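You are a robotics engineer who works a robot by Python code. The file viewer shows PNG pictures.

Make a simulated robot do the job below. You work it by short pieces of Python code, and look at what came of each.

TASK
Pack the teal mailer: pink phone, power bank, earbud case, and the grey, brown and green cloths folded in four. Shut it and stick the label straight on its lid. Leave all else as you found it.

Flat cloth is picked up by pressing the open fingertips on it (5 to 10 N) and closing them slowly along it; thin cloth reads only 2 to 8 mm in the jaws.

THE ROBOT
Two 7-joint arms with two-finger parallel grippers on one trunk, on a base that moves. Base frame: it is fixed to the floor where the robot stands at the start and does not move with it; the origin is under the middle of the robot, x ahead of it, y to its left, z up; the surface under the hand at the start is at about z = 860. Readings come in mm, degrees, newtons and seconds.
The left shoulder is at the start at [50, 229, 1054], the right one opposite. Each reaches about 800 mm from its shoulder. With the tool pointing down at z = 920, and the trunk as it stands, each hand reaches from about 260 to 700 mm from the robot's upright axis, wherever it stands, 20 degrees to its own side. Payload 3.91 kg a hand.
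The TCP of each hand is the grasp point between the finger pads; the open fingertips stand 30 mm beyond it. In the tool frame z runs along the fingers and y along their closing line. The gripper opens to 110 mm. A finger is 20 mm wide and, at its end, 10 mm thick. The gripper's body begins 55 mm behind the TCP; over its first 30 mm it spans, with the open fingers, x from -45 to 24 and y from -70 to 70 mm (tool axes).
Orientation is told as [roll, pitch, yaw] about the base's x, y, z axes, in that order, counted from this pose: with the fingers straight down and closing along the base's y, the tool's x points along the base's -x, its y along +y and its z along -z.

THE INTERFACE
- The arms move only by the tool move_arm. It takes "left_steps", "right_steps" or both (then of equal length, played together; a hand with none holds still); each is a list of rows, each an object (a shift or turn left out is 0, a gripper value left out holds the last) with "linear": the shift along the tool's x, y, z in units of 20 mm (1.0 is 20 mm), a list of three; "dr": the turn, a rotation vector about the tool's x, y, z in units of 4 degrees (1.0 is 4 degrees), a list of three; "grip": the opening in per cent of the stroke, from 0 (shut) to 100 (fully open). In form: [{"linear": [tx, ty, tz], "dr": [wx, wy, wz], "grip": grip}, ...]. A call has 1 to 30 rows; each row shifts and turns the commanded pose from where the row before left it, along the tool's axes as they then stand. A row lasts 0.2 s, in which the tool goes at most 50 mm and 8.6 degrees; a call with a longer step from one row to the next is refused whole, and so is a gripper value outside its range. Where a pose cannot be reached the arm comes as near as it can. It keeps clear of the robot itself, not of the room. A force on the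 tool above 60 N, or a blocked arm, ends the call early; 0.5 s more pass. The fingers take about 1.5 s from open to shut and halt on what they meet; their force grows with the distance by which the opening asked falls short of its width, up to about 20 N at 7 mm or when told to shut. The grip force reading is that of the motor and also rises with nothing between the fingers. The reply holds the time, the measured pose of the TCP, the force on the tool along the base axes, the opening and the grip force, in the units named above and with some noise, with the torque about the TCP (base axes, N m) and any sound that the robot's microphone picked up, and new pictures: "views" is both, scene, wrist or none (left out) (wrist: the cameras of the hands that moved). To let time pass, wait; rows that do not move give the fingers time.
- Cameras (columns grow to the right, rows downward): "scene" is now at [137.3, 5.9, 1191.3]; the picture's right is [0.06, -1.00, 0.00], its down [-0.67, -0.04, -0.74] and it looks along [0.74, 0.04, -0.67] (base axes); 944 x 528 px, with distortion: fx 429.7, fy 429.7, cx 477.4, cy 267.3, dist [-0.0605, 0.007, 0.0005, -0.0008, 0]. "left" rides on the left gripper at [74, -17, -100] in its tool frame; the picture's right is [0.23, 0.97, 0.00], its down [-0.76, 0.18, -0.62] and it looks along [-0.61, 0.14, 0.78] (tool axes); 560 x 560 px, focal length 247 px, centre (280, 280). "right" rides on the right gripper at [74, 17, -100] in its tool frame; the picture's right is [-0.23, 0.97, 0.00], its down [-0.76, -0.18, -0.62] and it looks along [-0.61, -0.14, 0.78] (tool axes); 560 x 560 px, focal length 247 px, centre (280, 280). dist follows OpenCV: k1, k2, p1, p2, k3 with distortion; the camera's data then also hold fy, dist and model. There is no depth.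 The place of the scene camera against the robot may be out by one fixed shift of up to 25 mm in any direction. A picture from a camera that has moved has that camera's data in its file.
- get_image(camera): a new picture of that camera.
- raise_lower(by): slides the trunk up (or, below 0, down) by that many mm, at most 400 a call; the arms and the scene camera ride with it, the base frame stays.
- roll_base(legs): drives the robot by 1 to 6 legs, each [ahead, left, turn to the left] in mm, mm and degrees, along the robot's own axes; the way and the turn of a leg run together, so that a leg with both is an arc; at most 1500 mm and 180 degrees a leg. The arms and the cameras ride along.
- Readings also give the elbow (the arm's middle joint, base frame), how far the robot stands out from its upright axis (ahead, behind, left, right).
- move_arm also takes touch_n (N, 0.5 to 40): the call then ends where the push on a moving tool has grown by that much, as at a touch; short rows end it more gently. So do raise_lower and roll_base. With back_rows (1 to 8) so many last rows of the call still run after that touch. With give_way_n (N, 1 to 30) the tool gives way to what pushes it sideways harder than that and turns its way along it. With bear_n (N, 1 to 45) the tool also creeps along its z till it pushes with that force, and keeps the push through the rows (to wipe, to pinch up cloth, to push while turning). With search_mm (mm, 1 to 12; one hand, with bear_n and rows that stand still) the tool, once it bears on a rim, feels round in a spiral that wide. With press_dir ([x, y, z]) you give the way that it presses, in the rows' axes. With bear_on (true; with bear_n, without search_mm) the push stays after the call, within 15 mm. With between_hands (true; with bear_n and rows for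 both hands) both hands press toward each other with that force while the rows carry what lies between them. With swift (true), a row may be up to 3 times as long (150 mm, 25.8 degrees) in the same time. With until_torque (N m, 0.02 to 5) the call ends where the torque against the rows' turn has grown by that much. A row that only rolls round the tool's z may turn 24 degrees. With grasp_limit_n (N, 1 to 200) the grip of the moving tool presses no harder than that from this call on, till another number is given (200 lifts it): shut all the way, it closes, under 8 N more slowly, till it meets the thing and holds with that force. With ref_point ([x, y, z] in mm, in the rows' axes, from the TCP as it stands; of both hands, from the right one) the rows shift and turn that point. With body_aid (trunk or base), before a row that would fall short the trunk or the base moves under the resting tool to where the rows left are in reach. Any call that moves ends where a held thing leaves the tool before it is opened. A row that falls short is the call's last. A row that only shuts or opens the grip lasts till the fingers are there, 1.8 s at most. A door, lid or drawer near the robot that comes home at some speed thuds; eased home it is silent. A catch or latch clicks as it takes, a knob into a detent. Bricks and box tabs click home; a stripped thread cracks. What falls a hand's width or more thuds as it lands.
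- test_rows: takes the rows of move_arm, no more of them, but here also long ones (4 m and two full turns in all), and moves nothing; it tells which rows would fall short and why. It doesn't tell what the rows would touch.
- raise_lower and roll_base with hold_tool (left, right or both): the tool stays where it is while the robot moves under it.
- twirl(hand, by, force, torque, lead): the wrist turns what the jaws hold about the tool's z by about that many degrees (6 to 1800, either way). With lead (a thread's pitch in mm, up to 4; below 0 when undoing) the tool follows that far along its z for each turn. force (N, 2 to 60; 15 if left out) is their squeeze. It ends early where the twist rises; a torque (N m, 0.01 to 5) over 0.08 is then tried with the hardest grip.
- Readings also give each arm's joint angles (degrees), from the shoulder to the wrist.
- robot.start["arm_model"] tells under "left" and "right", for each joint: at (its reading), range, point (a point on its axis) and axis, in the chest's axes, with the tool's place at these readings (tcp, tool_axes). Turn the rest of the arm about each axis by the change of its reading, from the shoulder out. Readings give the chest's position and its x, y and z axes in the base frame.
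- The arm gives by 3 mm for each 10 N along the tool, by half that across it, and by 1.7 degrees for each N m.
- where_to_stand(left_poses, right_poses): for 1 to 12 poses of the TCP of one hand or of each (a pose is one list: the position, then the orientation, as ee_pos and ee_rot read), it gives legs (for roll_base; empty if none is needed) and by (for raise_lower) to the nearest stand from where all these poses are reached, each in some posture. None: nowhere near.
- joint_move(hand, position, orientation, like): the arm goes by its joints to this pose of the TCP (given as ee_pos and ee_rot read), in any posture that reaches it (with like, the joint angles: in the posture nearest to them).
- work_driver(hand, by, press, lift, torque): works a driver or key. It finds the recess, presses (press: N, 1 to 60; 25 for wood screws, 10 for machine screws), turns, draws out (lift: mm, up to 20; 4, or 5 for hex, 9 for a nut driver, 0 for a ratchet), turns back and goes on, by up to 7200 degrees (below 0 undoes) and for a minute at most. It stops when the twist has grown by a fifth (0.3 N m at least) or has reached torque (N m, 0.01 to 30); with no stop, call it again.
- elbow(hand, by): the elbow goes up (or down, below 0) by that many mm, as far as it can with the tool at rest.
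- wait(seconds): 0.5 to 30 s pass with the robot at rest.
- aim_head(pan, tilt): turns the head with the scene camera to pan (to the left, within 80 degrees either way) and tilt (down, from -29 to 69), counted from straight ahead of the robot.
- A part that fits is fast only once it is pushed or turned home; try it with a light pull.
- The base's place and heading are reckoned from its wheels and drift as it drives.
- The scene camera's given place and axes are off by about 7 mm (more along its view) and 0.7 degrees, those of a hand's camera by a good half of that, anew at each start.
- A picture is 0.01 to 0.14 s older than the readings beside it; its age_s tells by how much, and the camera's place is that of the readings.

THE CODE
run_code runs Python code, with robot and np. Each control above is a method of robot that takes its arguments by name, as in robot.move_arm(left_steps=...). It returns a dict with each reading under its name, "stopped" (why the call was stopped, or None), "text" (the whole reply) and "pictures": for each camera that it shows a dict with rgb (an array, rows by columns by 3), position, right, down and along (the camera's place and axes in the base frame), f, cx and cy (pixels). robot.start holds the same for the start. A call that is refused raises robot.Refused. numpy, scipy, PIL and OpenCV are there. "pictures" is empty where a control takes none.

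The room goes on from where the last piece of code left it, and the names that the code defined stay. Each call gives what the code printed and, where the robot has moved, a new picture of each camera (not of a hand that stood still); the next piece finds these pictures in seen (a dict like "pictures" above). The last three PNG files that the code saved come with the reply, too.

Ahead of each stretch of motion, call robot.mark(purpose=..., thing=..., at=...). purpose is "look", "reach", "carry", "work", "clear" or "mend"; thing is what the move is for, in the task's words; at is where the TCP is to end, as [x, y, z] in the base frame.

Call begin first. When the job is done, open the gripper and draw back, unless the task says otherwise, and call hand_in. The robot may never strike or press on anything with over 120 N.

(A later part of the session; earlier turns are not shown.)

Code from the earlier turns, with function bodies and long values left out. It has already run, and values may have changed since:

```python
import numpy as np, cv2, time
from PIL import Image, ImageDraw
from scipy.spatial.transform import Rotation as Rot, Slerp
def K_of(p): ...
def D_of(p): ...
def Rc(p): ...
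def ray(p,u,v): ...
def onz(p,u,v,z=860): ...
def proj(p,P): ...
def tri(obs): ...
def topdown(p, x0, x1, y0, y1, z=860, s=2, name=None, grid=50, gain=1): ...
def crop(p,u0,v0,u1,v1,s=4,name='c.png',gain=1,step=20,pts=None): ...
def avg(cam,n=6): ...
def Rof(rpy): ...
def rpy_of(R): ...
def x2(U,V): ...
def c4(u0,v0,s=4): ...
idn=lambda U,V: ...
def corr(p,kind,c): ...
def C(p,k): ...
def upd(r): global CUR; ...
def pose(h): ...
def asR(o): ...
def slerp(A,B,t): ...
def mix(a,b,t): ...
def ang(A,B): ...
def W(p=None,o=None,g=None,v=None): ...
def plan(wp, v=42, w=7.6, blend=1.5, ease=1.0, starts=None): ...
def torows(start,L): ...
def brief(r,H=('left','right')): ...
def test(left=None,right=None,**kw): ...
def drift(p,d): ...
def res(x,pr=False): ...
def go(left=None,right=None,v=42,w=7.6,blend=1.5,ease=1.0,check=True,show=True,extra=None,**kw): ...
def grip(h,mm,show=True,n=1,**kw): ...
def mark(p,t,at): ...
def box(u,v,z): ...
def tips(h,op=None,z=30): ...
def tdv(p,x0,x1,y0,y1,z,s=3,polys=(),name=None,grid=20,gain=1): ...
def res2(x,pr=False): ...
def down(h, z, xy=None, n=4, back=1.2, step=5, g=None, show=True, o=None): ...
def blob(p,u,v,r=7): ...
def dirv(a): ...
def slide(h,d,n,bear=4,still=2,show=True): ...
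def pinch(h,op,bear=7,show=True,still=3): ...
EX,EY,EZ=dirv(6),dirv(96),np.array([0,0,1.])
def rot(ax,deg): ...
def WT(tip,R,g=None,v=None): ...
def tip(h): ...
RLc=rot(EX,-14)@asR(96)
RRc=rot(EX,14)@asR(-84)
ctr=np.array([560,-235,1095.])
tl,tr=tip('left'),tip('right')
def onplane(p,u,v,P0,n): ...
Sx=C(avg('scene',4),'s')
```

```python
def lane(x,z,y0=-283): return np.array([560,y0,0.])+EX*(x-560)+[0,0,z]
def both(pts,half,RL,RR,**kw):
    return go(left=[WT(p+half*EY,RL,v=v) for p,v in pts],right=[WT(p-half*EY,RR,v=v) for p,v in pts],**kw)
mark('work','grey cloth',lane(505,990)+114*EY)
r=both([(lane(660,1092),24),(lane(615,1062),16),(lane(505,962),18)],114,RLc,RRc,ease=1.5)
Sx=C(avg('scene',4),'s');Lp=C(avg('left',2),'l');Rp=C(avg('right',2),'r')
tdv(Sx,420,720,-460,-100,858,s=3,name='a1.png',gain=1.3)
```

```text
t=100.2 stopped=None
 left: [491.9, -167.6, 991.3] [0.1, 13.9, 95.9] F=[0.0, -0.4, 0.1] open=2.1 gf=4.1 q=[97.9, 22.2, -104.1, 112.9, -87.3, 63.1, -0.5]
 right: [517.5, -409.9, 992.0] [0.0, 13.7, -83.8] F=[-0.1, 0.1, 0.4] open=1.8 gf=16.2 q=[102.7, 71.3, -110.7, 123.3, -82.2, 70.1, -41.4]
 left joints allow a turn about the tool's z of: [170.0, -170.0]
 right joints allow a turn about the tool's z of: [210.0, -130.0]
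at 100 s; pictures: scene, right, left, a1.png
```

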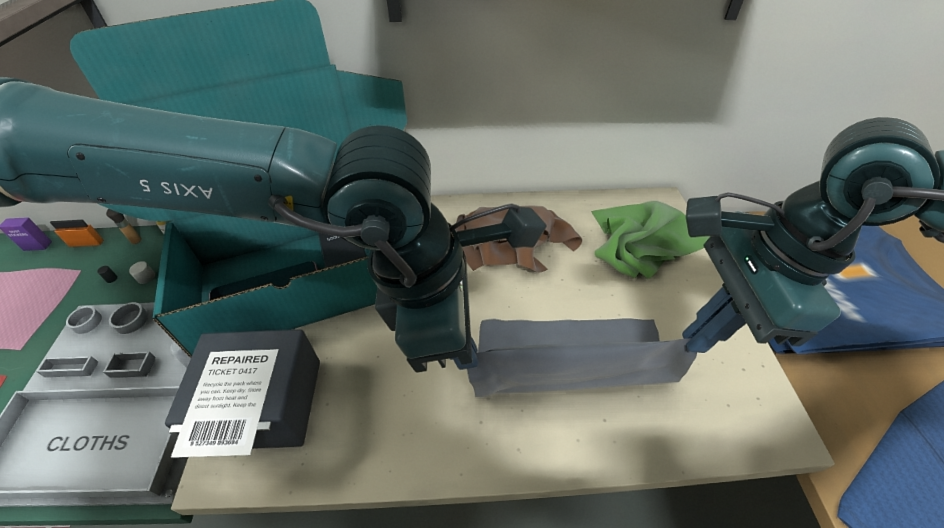

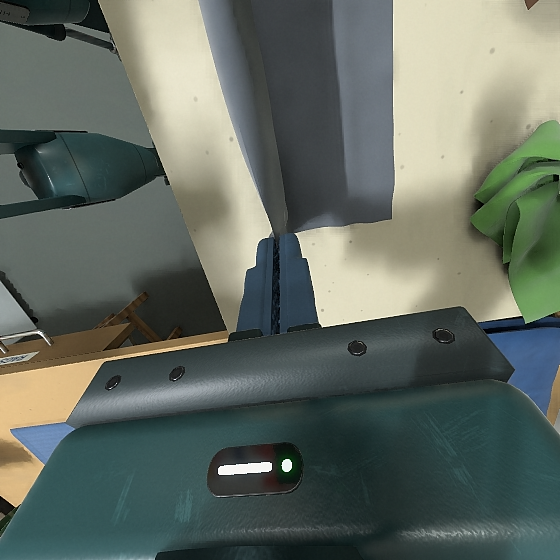

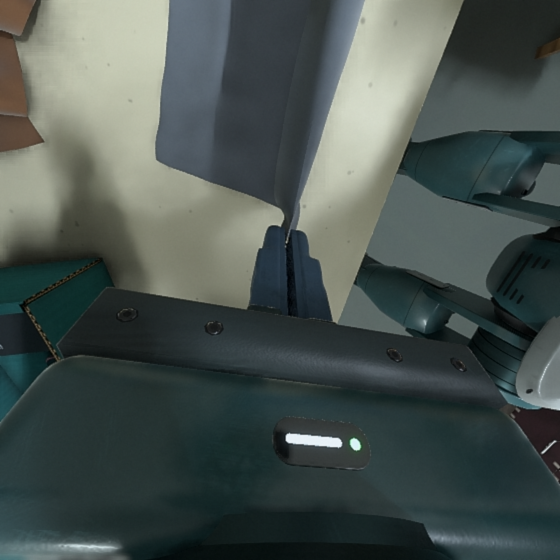

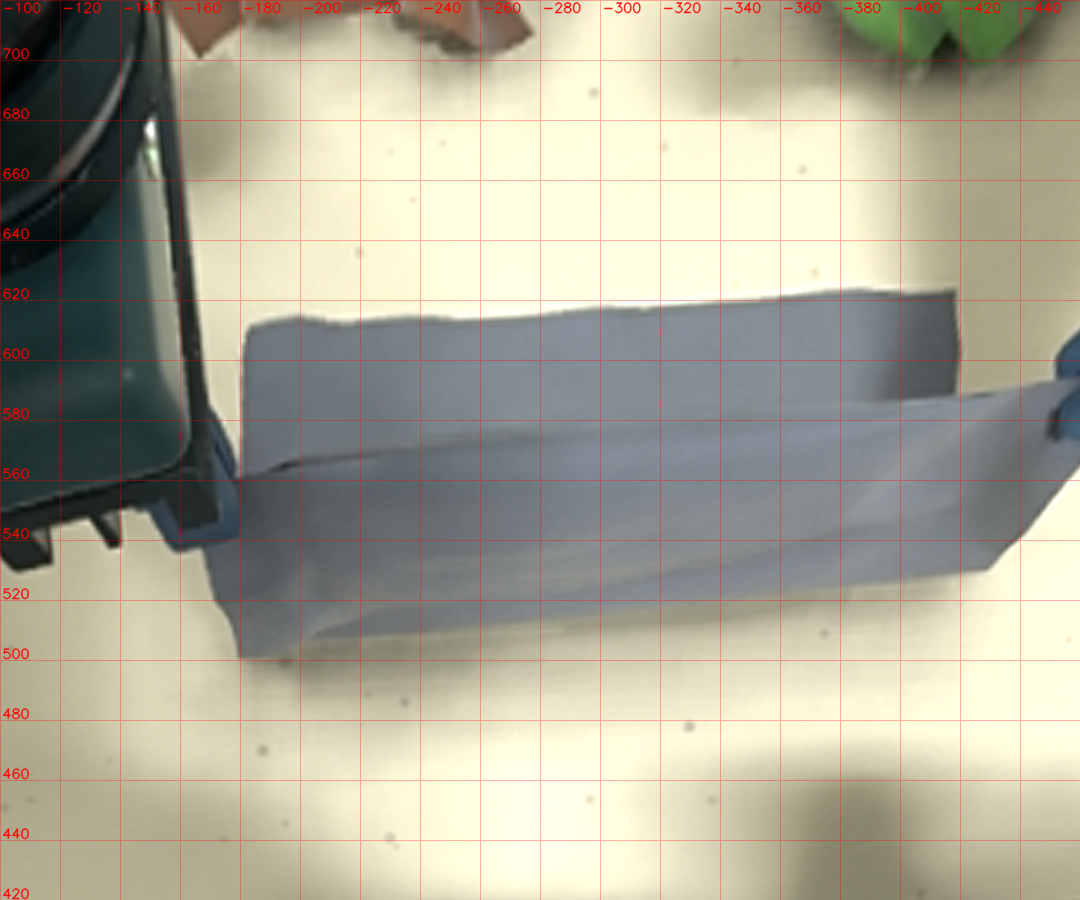

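```python
Image.fromarray(np.hstack([tdv(Lp,480,660,-280,-140,860,s=4,gain=1.3),tdv(Rp,480,660,-460,-320,860,s=4,gain=1.3)])).save('a1.png')
print(tip('left'),tip('right'))
```

```text
[ 492.59 -174.77  962.18] [ 516.73 -402.84  962.85]
at 100 s; pictures: a1.png
```

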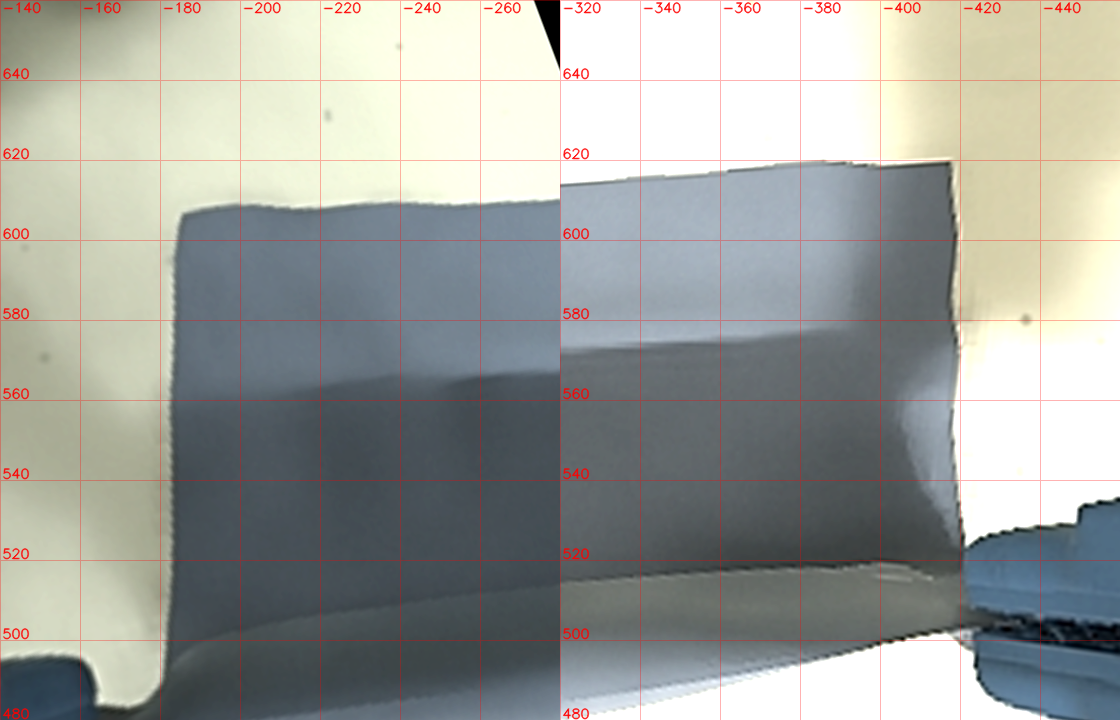

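```python
RLf=rot(dirv(2.5),-12)@asR(92.5);RRf=rot(dirv(2.5),12)@asR(-87.5)
fl=np.array([575,-187.5,866.5]);fr=np.array([581,-414.5,864.5])
mark('work','grey cloth',fl+[0,6,29])
tl,tr=tip('left'),tip('right')
r=go(left=[WT((tl+fl)/2+[8,0,12],RLf),WT(fl+[-3,0,14],RLf),WT(fl,RLf,v=8)],right=[WT((tr+fr)/2+[8,0,12],RRf),WT(fr+[-3,0,14],RRf),WT(fr,RRf,v=8)],v=16)
Sx=C(avg('scene',4),'s');Lp=C(avg('left',2),'l');Rp=C(avg('right',2),'r')
Image.fromarray(np.hstack([tdv(Lp,480,660,-280,-140,862,s=4,gain=1.3),tdv(Rp,480,660,-460,-320,862,s=4,gain=1.3)])).save('a2.png')
tdv(Sx,420,720,-460,-100,860,s=3,name='a1.png',gain=1.3)
```

```text
t=103.0 stopped=None
 left: [574.5, -181.0, 896.0] [-0.2, 12.4, 92.4] F=[0.0, 0.1, -0.2] open=2.1 gf=4.2 q=[85.9, 12.8, -107.7, 86.8, -88.9, 59.5, -20.0]
 right: [581.5, -421.1, 893.5] [0.1, 12.0, -87.6] F=[-0.1, 0.0, 0.4] open=1.8 gf=16.6 q=[91.1, 60.6, -115.3, 104.5, -86.6, 57.6, -45.9]
 left joints allow a turn about the tool's z of: [150.0, -190.0]
 right joints allow a turn about the tool's z of: [220.0, -120.0]
at 103 s; pictures: scene, right, left, a2.png, a1.png
```

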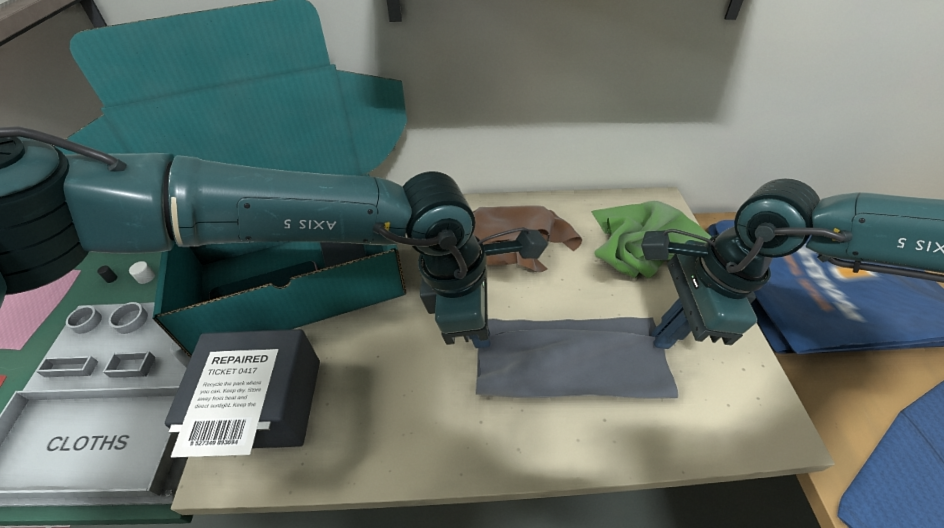

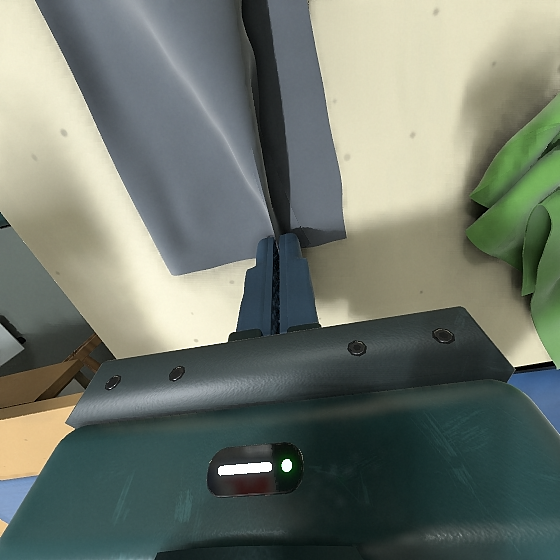

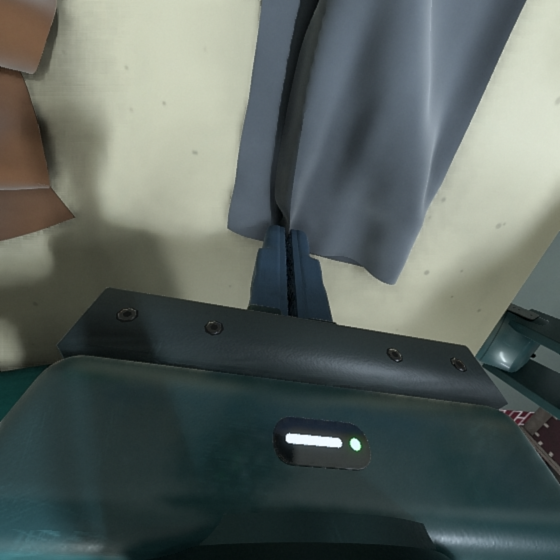

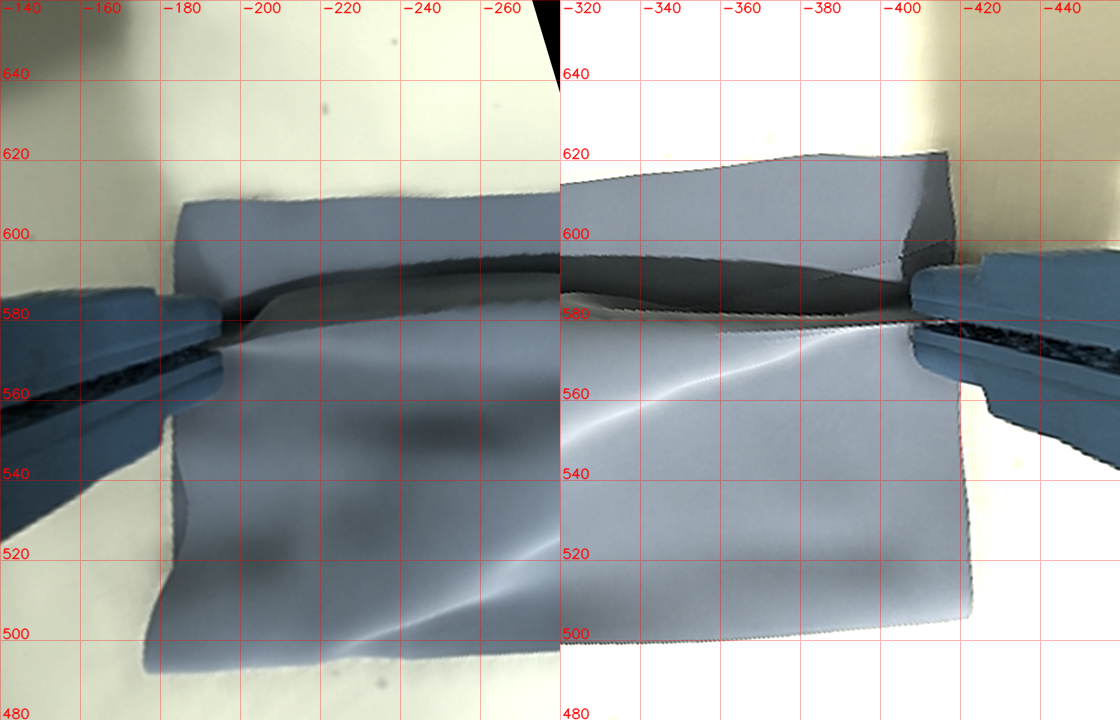

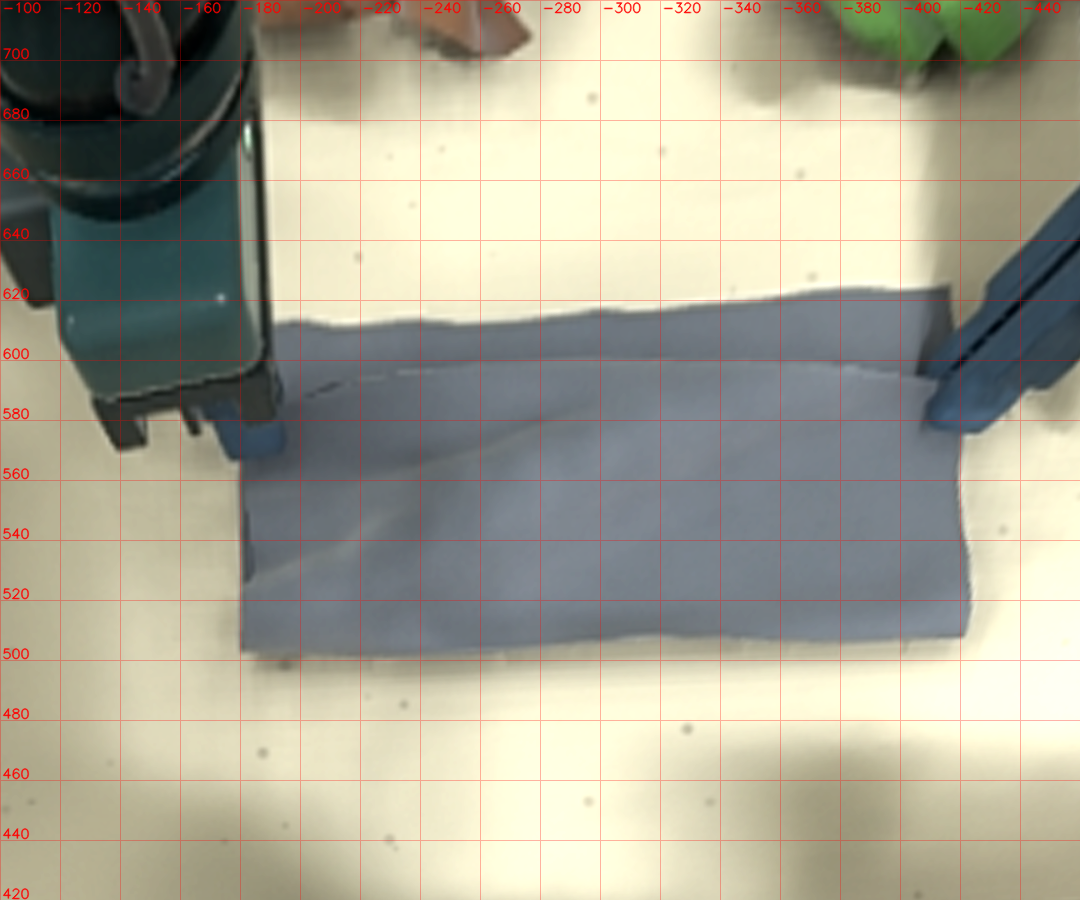

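```python
mark('clear','grey cloth',fl+[15,6,29])
r=go(left=[WT(tip('left')+15*dirv(2.5),RLf,g=32)],right=[WT(tip('right')+15*dirv(2.5),RRf,g=32)],v=8,ease=.5,extra=[{'linear':[0,0,0]}])
time.sleep(.5)
Sx=C(avg('scene',4),'s');Lp=C(avg('left',2),'l');Rp=C(avg('right',2),'r')
Image.fromarray(np.hstack([tdv(Lp,480,660,-280,-140,862,s=4,gain=1.3),tdv(Rp,480,660,-460,-320,862,s=4,gain=1.3)])).save('a2.png')
tdv(Sx,420,720,-460,-100,860,s=3,name='a1.png',gain=1.3)
```

```text
t=104.0 stopped=None
 left: [589.9, -180.6, 896.2] [0.3, 11.9, 92.4] F=[-0.2, 0.2, -0.3] open=32.2 gf=0.0 q=[85.4, 11.3, -106.9, 82.1, -86.9, 60.9, -23.7]
 right: [596.7, -420.7, 893.6] [0.1, 12.0, -87.6] F=[-0.3, -0.1, 0.4] open=32.0 gf=0.0 q=[90.5, 58.7, -114.3, 100.9, -84.9, 58.1, -48.0]
 left joints allow a turn about the tool's z of: [140.0, -210.0]
 right joints allow a turn about the tool's z of: [220.0, -120.0]
at 104 s; pictures: scene, right, left, a2.png, a1.png
```

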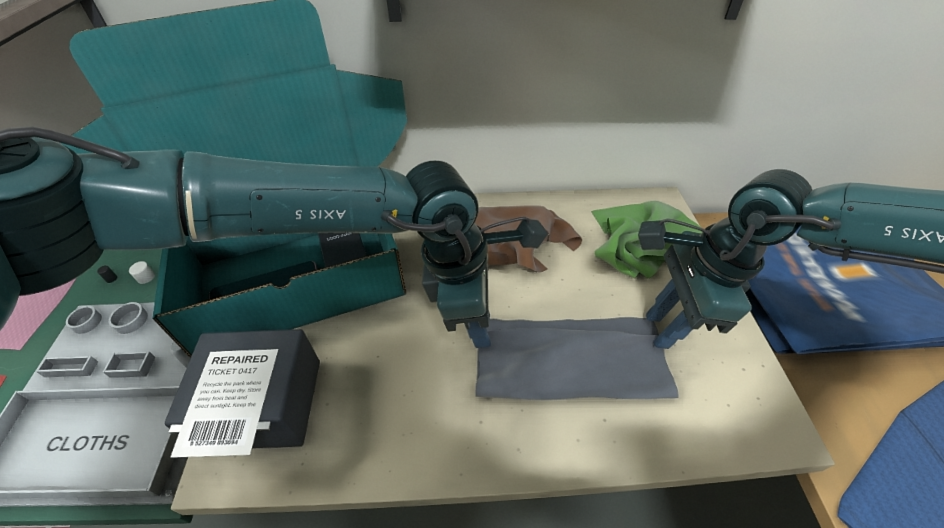

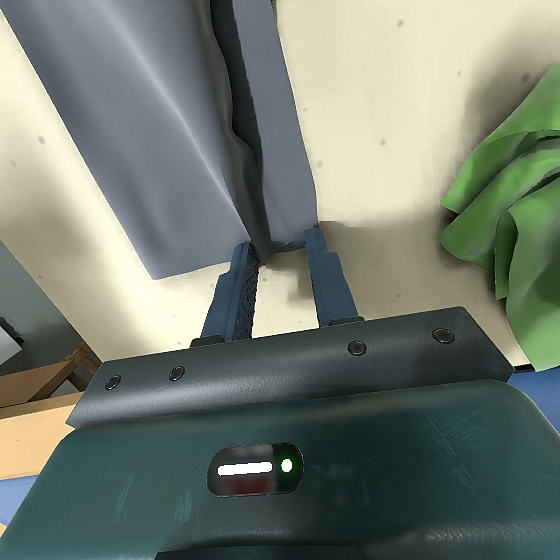

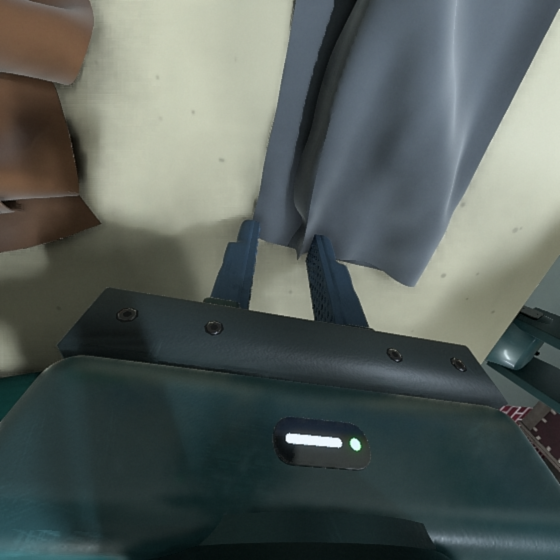

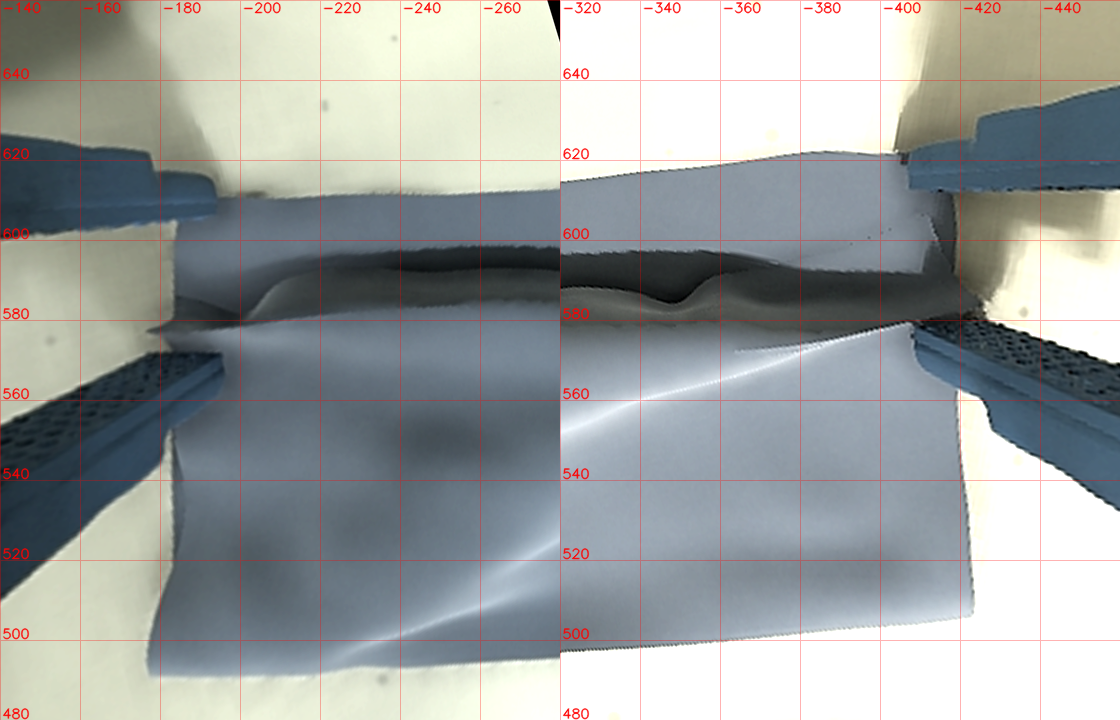

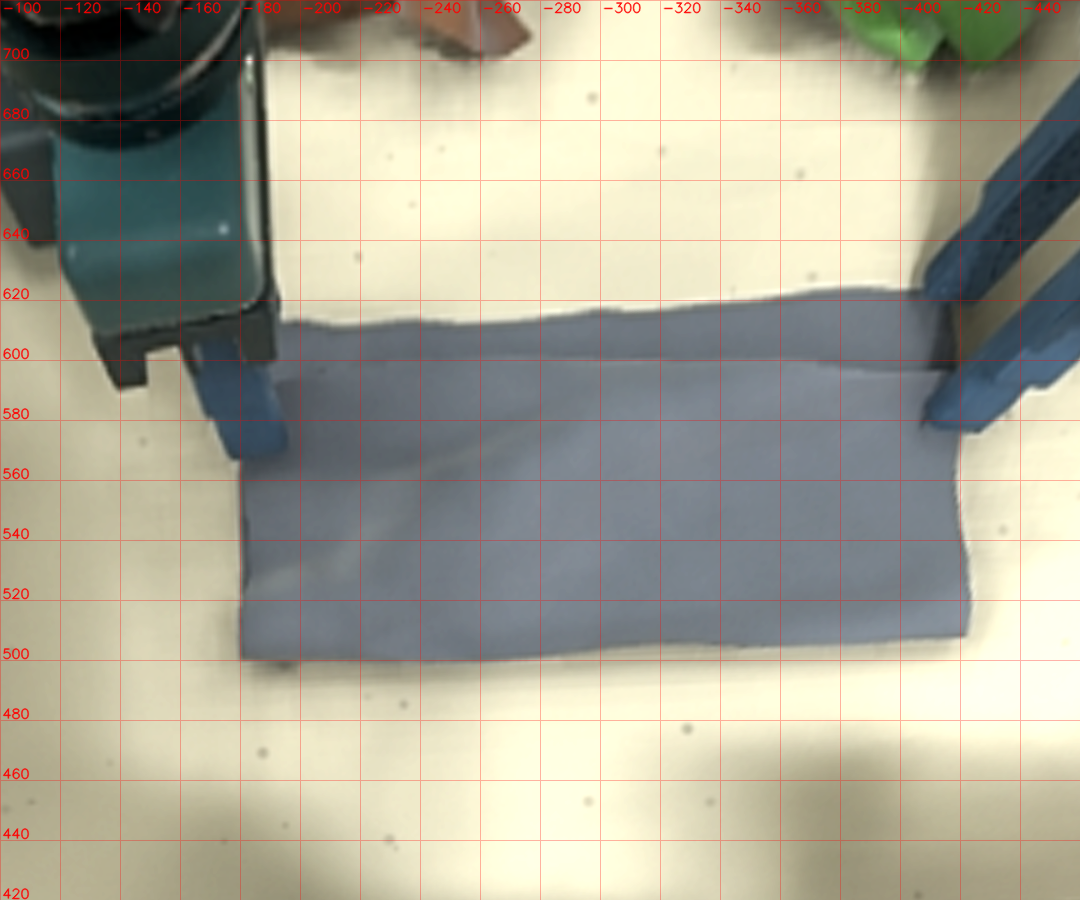

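```python
crop(Lp,220,100,400,290,s=6,name='a1.png',gain=2.0,step=10)
crop(Rp,180,110,360,300,s=6,name='a2.png',gain=2.0,step=10)
```

```text
at 104 s; pictures: a1.png, a2.png
```

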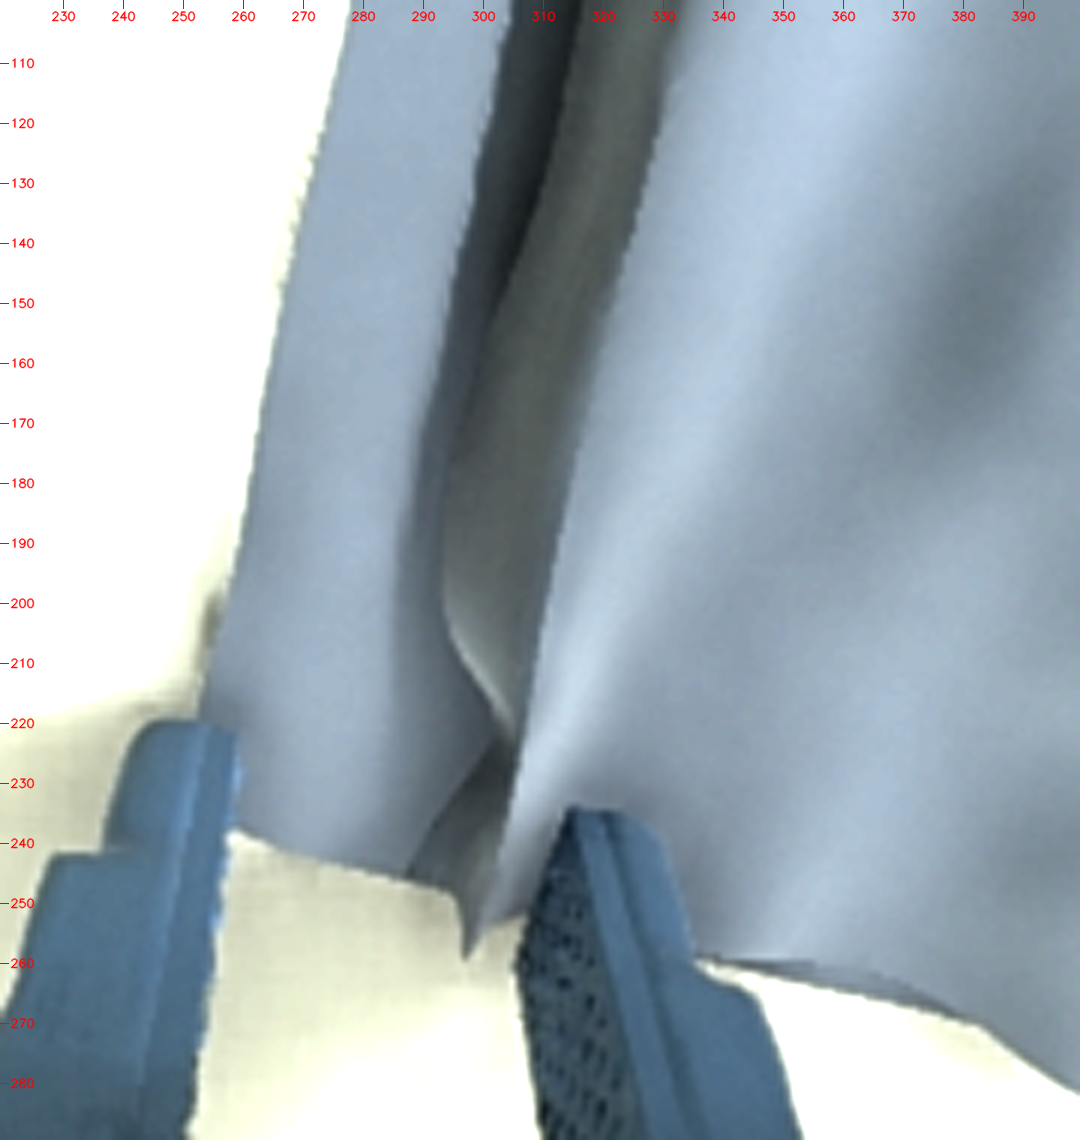

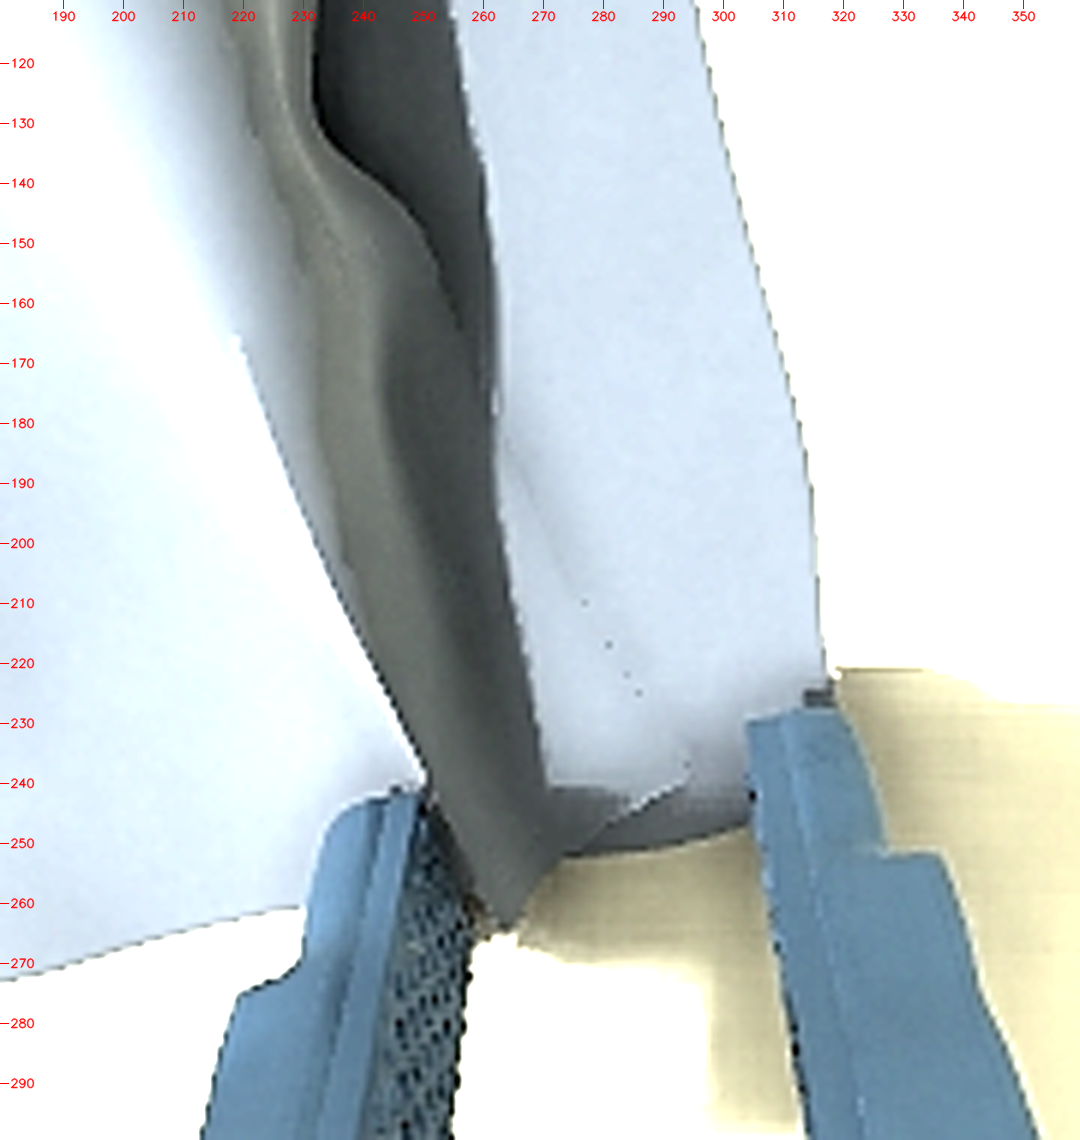

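```python
RLv,RRv=asR(92.5),asR(-87.5)
a=np.array([579,-191,867.]);b=np.array([584,-408,864.5])
print(test(left=[WT(a,RLv)],right=[WT(b,RRv)])['text'])
```

```text
every row is in reach
at 104 s; pictures: scene
```

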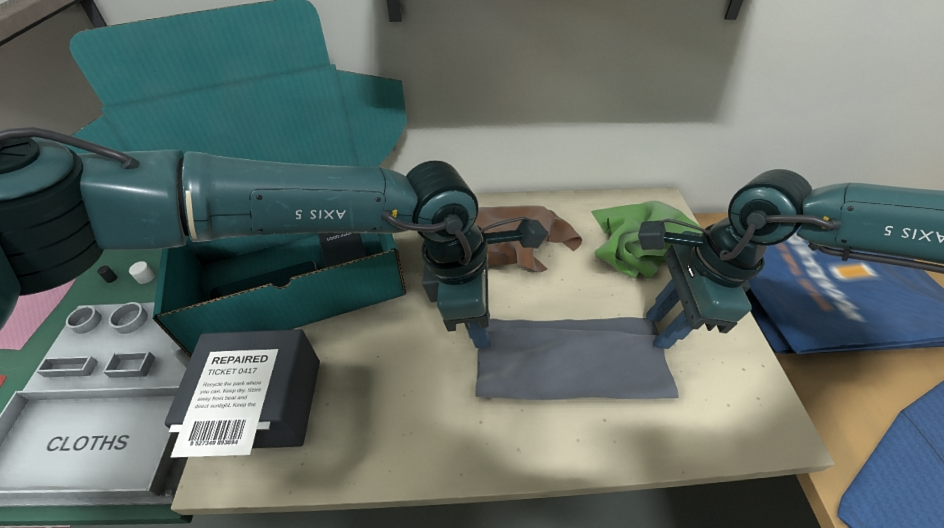

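```python
def spread(H,dirs,op0,op1,bear=3,n=7,still=3,show=True):
    # open under a light press; the finger opposite to dirs stays put
    kw={}
    for h,d in zip(H,dirs):
        p,R=pose(h);st=(op1-op0)/n
        kw[h+'_steps']=[{'linear':[0,0,0]}]*still+[{'linear':(R.T@np.array(d,float)*st/2/20).tolist(),'grip':(op0+st*(i+1))/1.1} for i in range(n)]
    r=upd(robot.move_arm(**kw,bear_n=bear))
    if show: brief(r,H)
    return r
mark('mend','grey cloth',[597,-191,892])
r=go(left=[WT([578,-191,866],RLv,g=12)],right=[WT([583,-408,863],RRv,g=12)],v=6,w=4,show=False)
r=grip('both',0)
r=go(left=[WT([585,-190.5,864],RLv)],right=[WT([583,-409,861.5],RRv)],v=5,show=False)
r=spread(['left','right'],[dirv(2.5)]*2,2,28)
Sx=C(avg('scene',4),'s');Lp=C(avg('left',2),'l');Rp=C(avg('right',2),'r')
Image.fromarray(np.hstack([tdv(Lp,480,660,-280,-140,862,s=4,gain=1.3),tdv(Rp,480,660,-460,-320,862,s=4,gain=1.3)])).save('a2.png')
tdv(Sx,420,720,-460,-100,860,s=3,name='a1.png',gain=1.3)
```

```text
t=106.2 stopped=None
 left: [577.6, -191.4, 896.2] [-0.1, -0.2, 92.7] F=[0.1, -0.1, -0.4] open=2.1 gf=19.5 q=[88.9, 2.7, -111.4, 79.0, -87.0, 68.9, -17.1]
 right: [583.2, -408.2, 892.9] [-0.2, 0.2, -87.6] F=[0.4, 0.2, 0.2] open=1.8 gf=19.6 q=[93.2, 52.6, -117.5, 105.2, -94.6, 65.4, -33.6]
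 left joints allow a turn about the tool's z of: [150.0, -190.0]
 right joints allow a turn about the tool's z of: [200.0, -130.0]
t=109.8 stopped=None
 left: [598.4, -189.7, 890.9] [0.0, 0.2, 92.3] F=[-0.9, -0.1, 2.5] open=28.3 gf=0.1 q=[87.4, 1.4, -110.8, 72.8, -86.1, 69.2, -22.3]
 right: [596.2, -408.2, 888.3] [0.0, -0.3, -87.2] F=[-1.3, 0.0, 4.2] open=28.1 gf=0.0 q=[92.2, 50.8, -117.0, 101.6, -94.0, 65.3, -35.5]
 left joints allow a turn about the tool's z of: [150.0, -190.0]
 right joints allow a turn about the tool's z of: [200.0, -130.0]
at 110 s; pictures: scene, right, left, a2.png, a1.png
```

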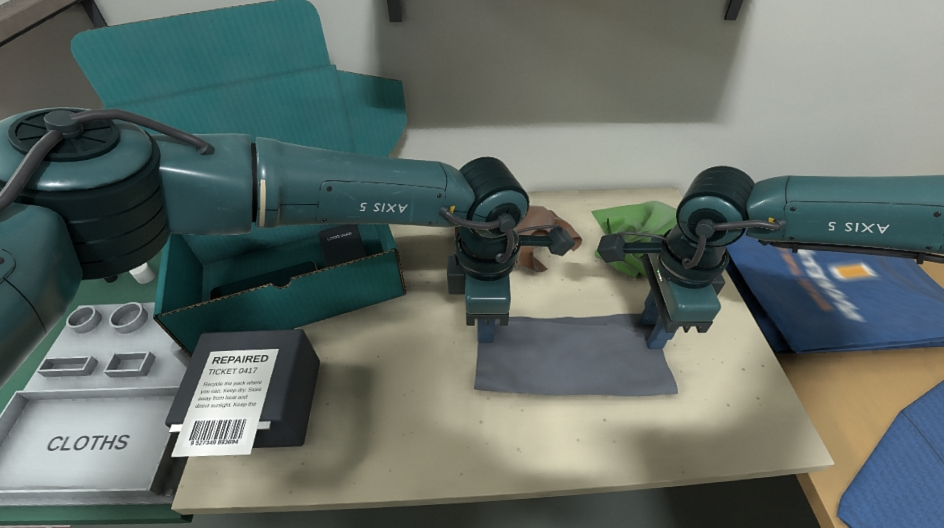

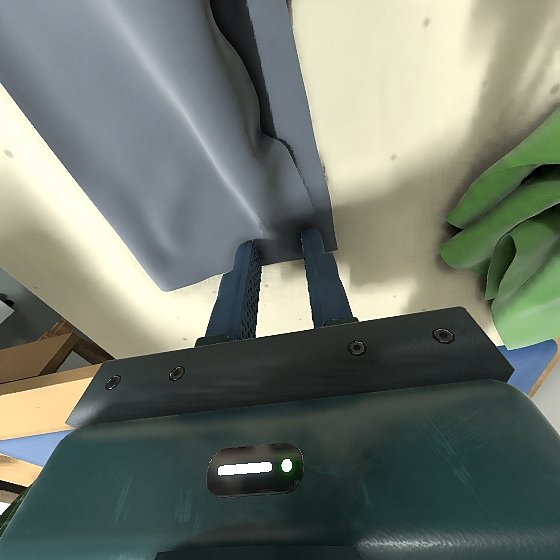

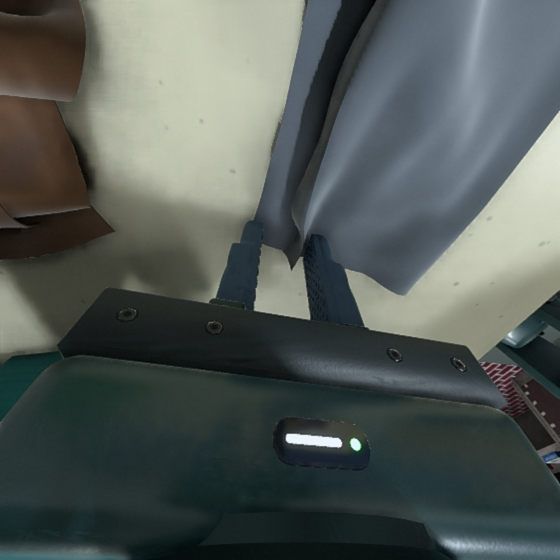

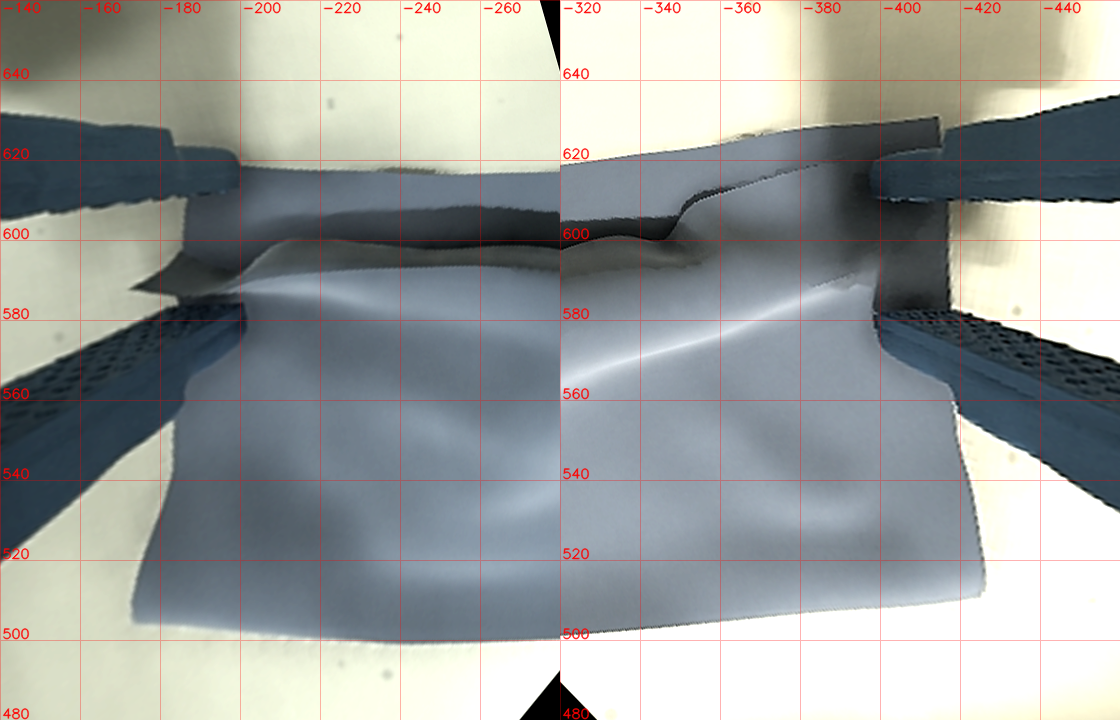

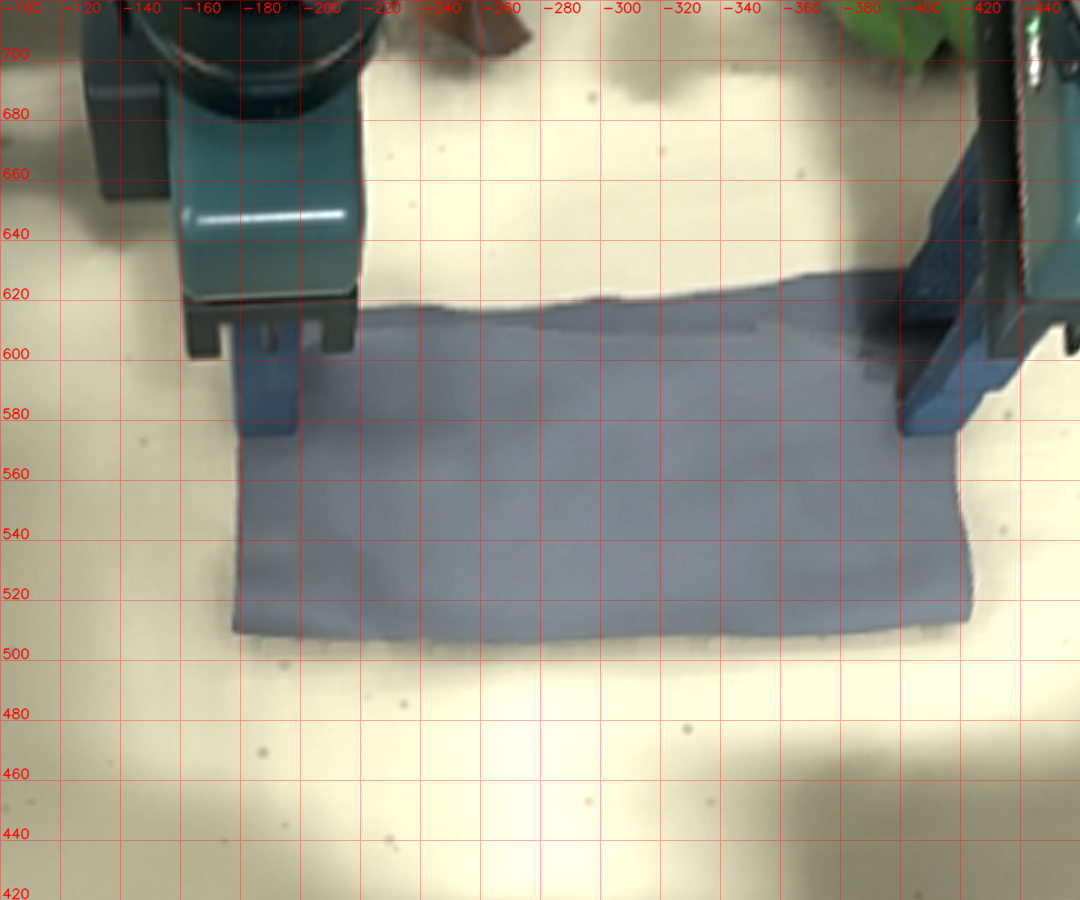

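```python
tl,tr=tip('left'),tip('right')
mark('work','grey cloth',tl+[16,0,34])
r=go(left=[WT(tl+[0,0,4.5],RLv,g=28),WT(tl+[16,0,4.5],RLv)],v=5,blend=.3,ease=.5,show=False)
mid=np.array([562,-300,0.])
mark('reach','grey cloth',mid+[0,0,891])
tl=tip('left')
r=go(left=[WT(tl+[0,0,35],RLv,v=20),WT([575,-235,945],50,g=50),WT(mid+[0,0,925],2.5)],right=[WT(tr+[0,0,35],RRv),WT([585,-480,990],-70),WT([570,-545,1040],-50)],v=35)
Sx=C(avg('scene',3),'s');Lp=C(avg('left',2),'l');Rp=C(avg('right',2),'r')
tdv(Lp,450,680,-460,-140,862,s=4,name='a1.png',gain=1.3,polys=tips('left'))
```

```text
t=114.6 stopped=None
 left: [562.5, -301.1, 954.1] [0.4, -0.1, 2.8] F=[-0.1, 0.3, -0.1] open=50.2 gf=0.1 q=[89.9, -14.1, -102.8, 65.4, -84.9, 78.7, -104.0]
 right: [568.7, -545.1, 1069.1] [0.4, 0.0, -50.2] F=[0.2, 0.0, -0.2] open=28.1 gf=0.1 q=[113.6, 77.0, -107.6, 107.7, -83.3, 93.3, -93.8]
 left joints allow a turn about the tool's z of: [60.0, -280.0]
 right joints allow a turn about the tool's z of: [260.0, -70.0]
at 115 s; pictures: scene, right, left, a1.png
```

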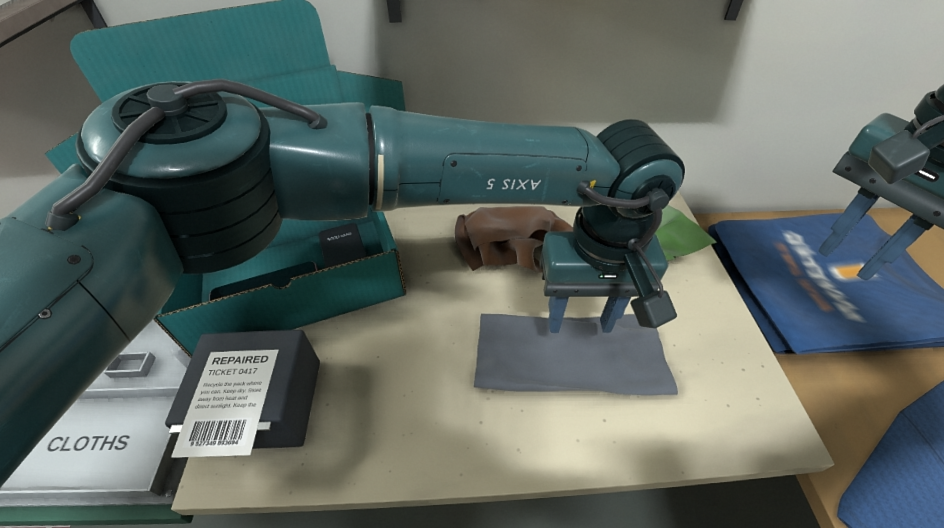

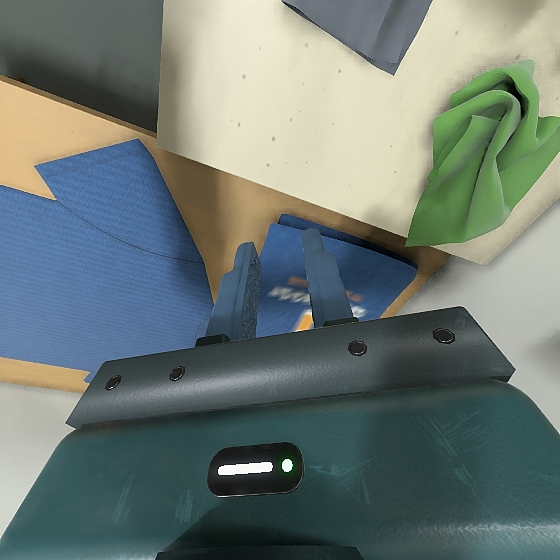

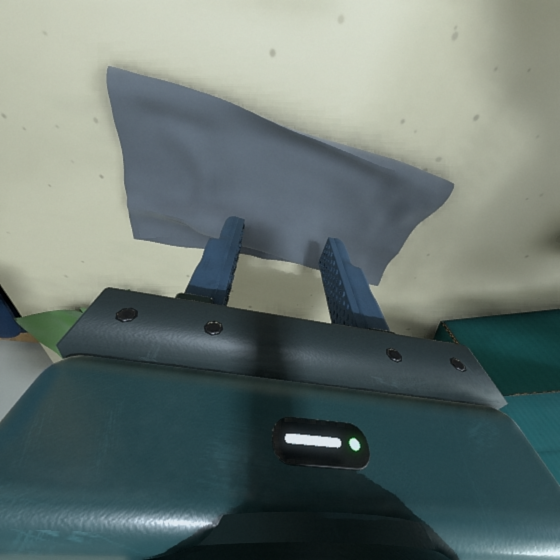

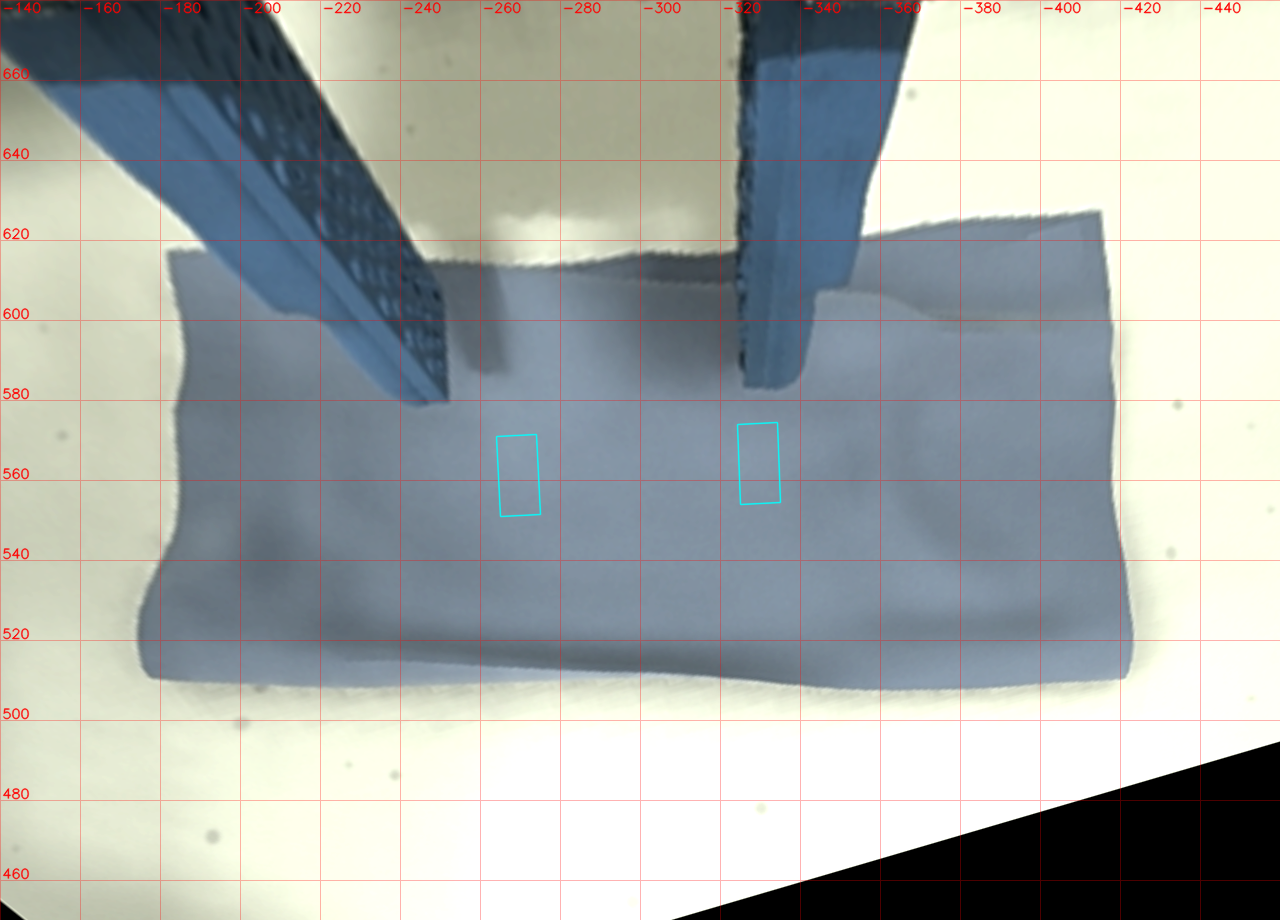

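```python
mark('work','grey cloth',[562,-301.8,891])
r=go(left=[W([562,-301.8,910],1),W([562,-301.8,895],v=10)],v=22,show=False)
r=pinch('left',50,bear=7)
Lp=C(avg('left',2),'l')
crop(Lp,100,40,480,320,s=4,name='a1.png',gain=1.6)
```

```text
t=124.2 stopped=None
 left: [562.2, -302.6, 891.0] [-0.4, 0.1, 1.0] F=[0.0, -0.7, 8.0] open=4.7 gf=3.7 q=[82.9, -15.7, -107.1, 61.0, -88.4, 73.1, -107.4]
 left joints allow a turn about the tool's z of: [60.0, -280.0]
at 124 s; pictures: scene, left, a1.png
```

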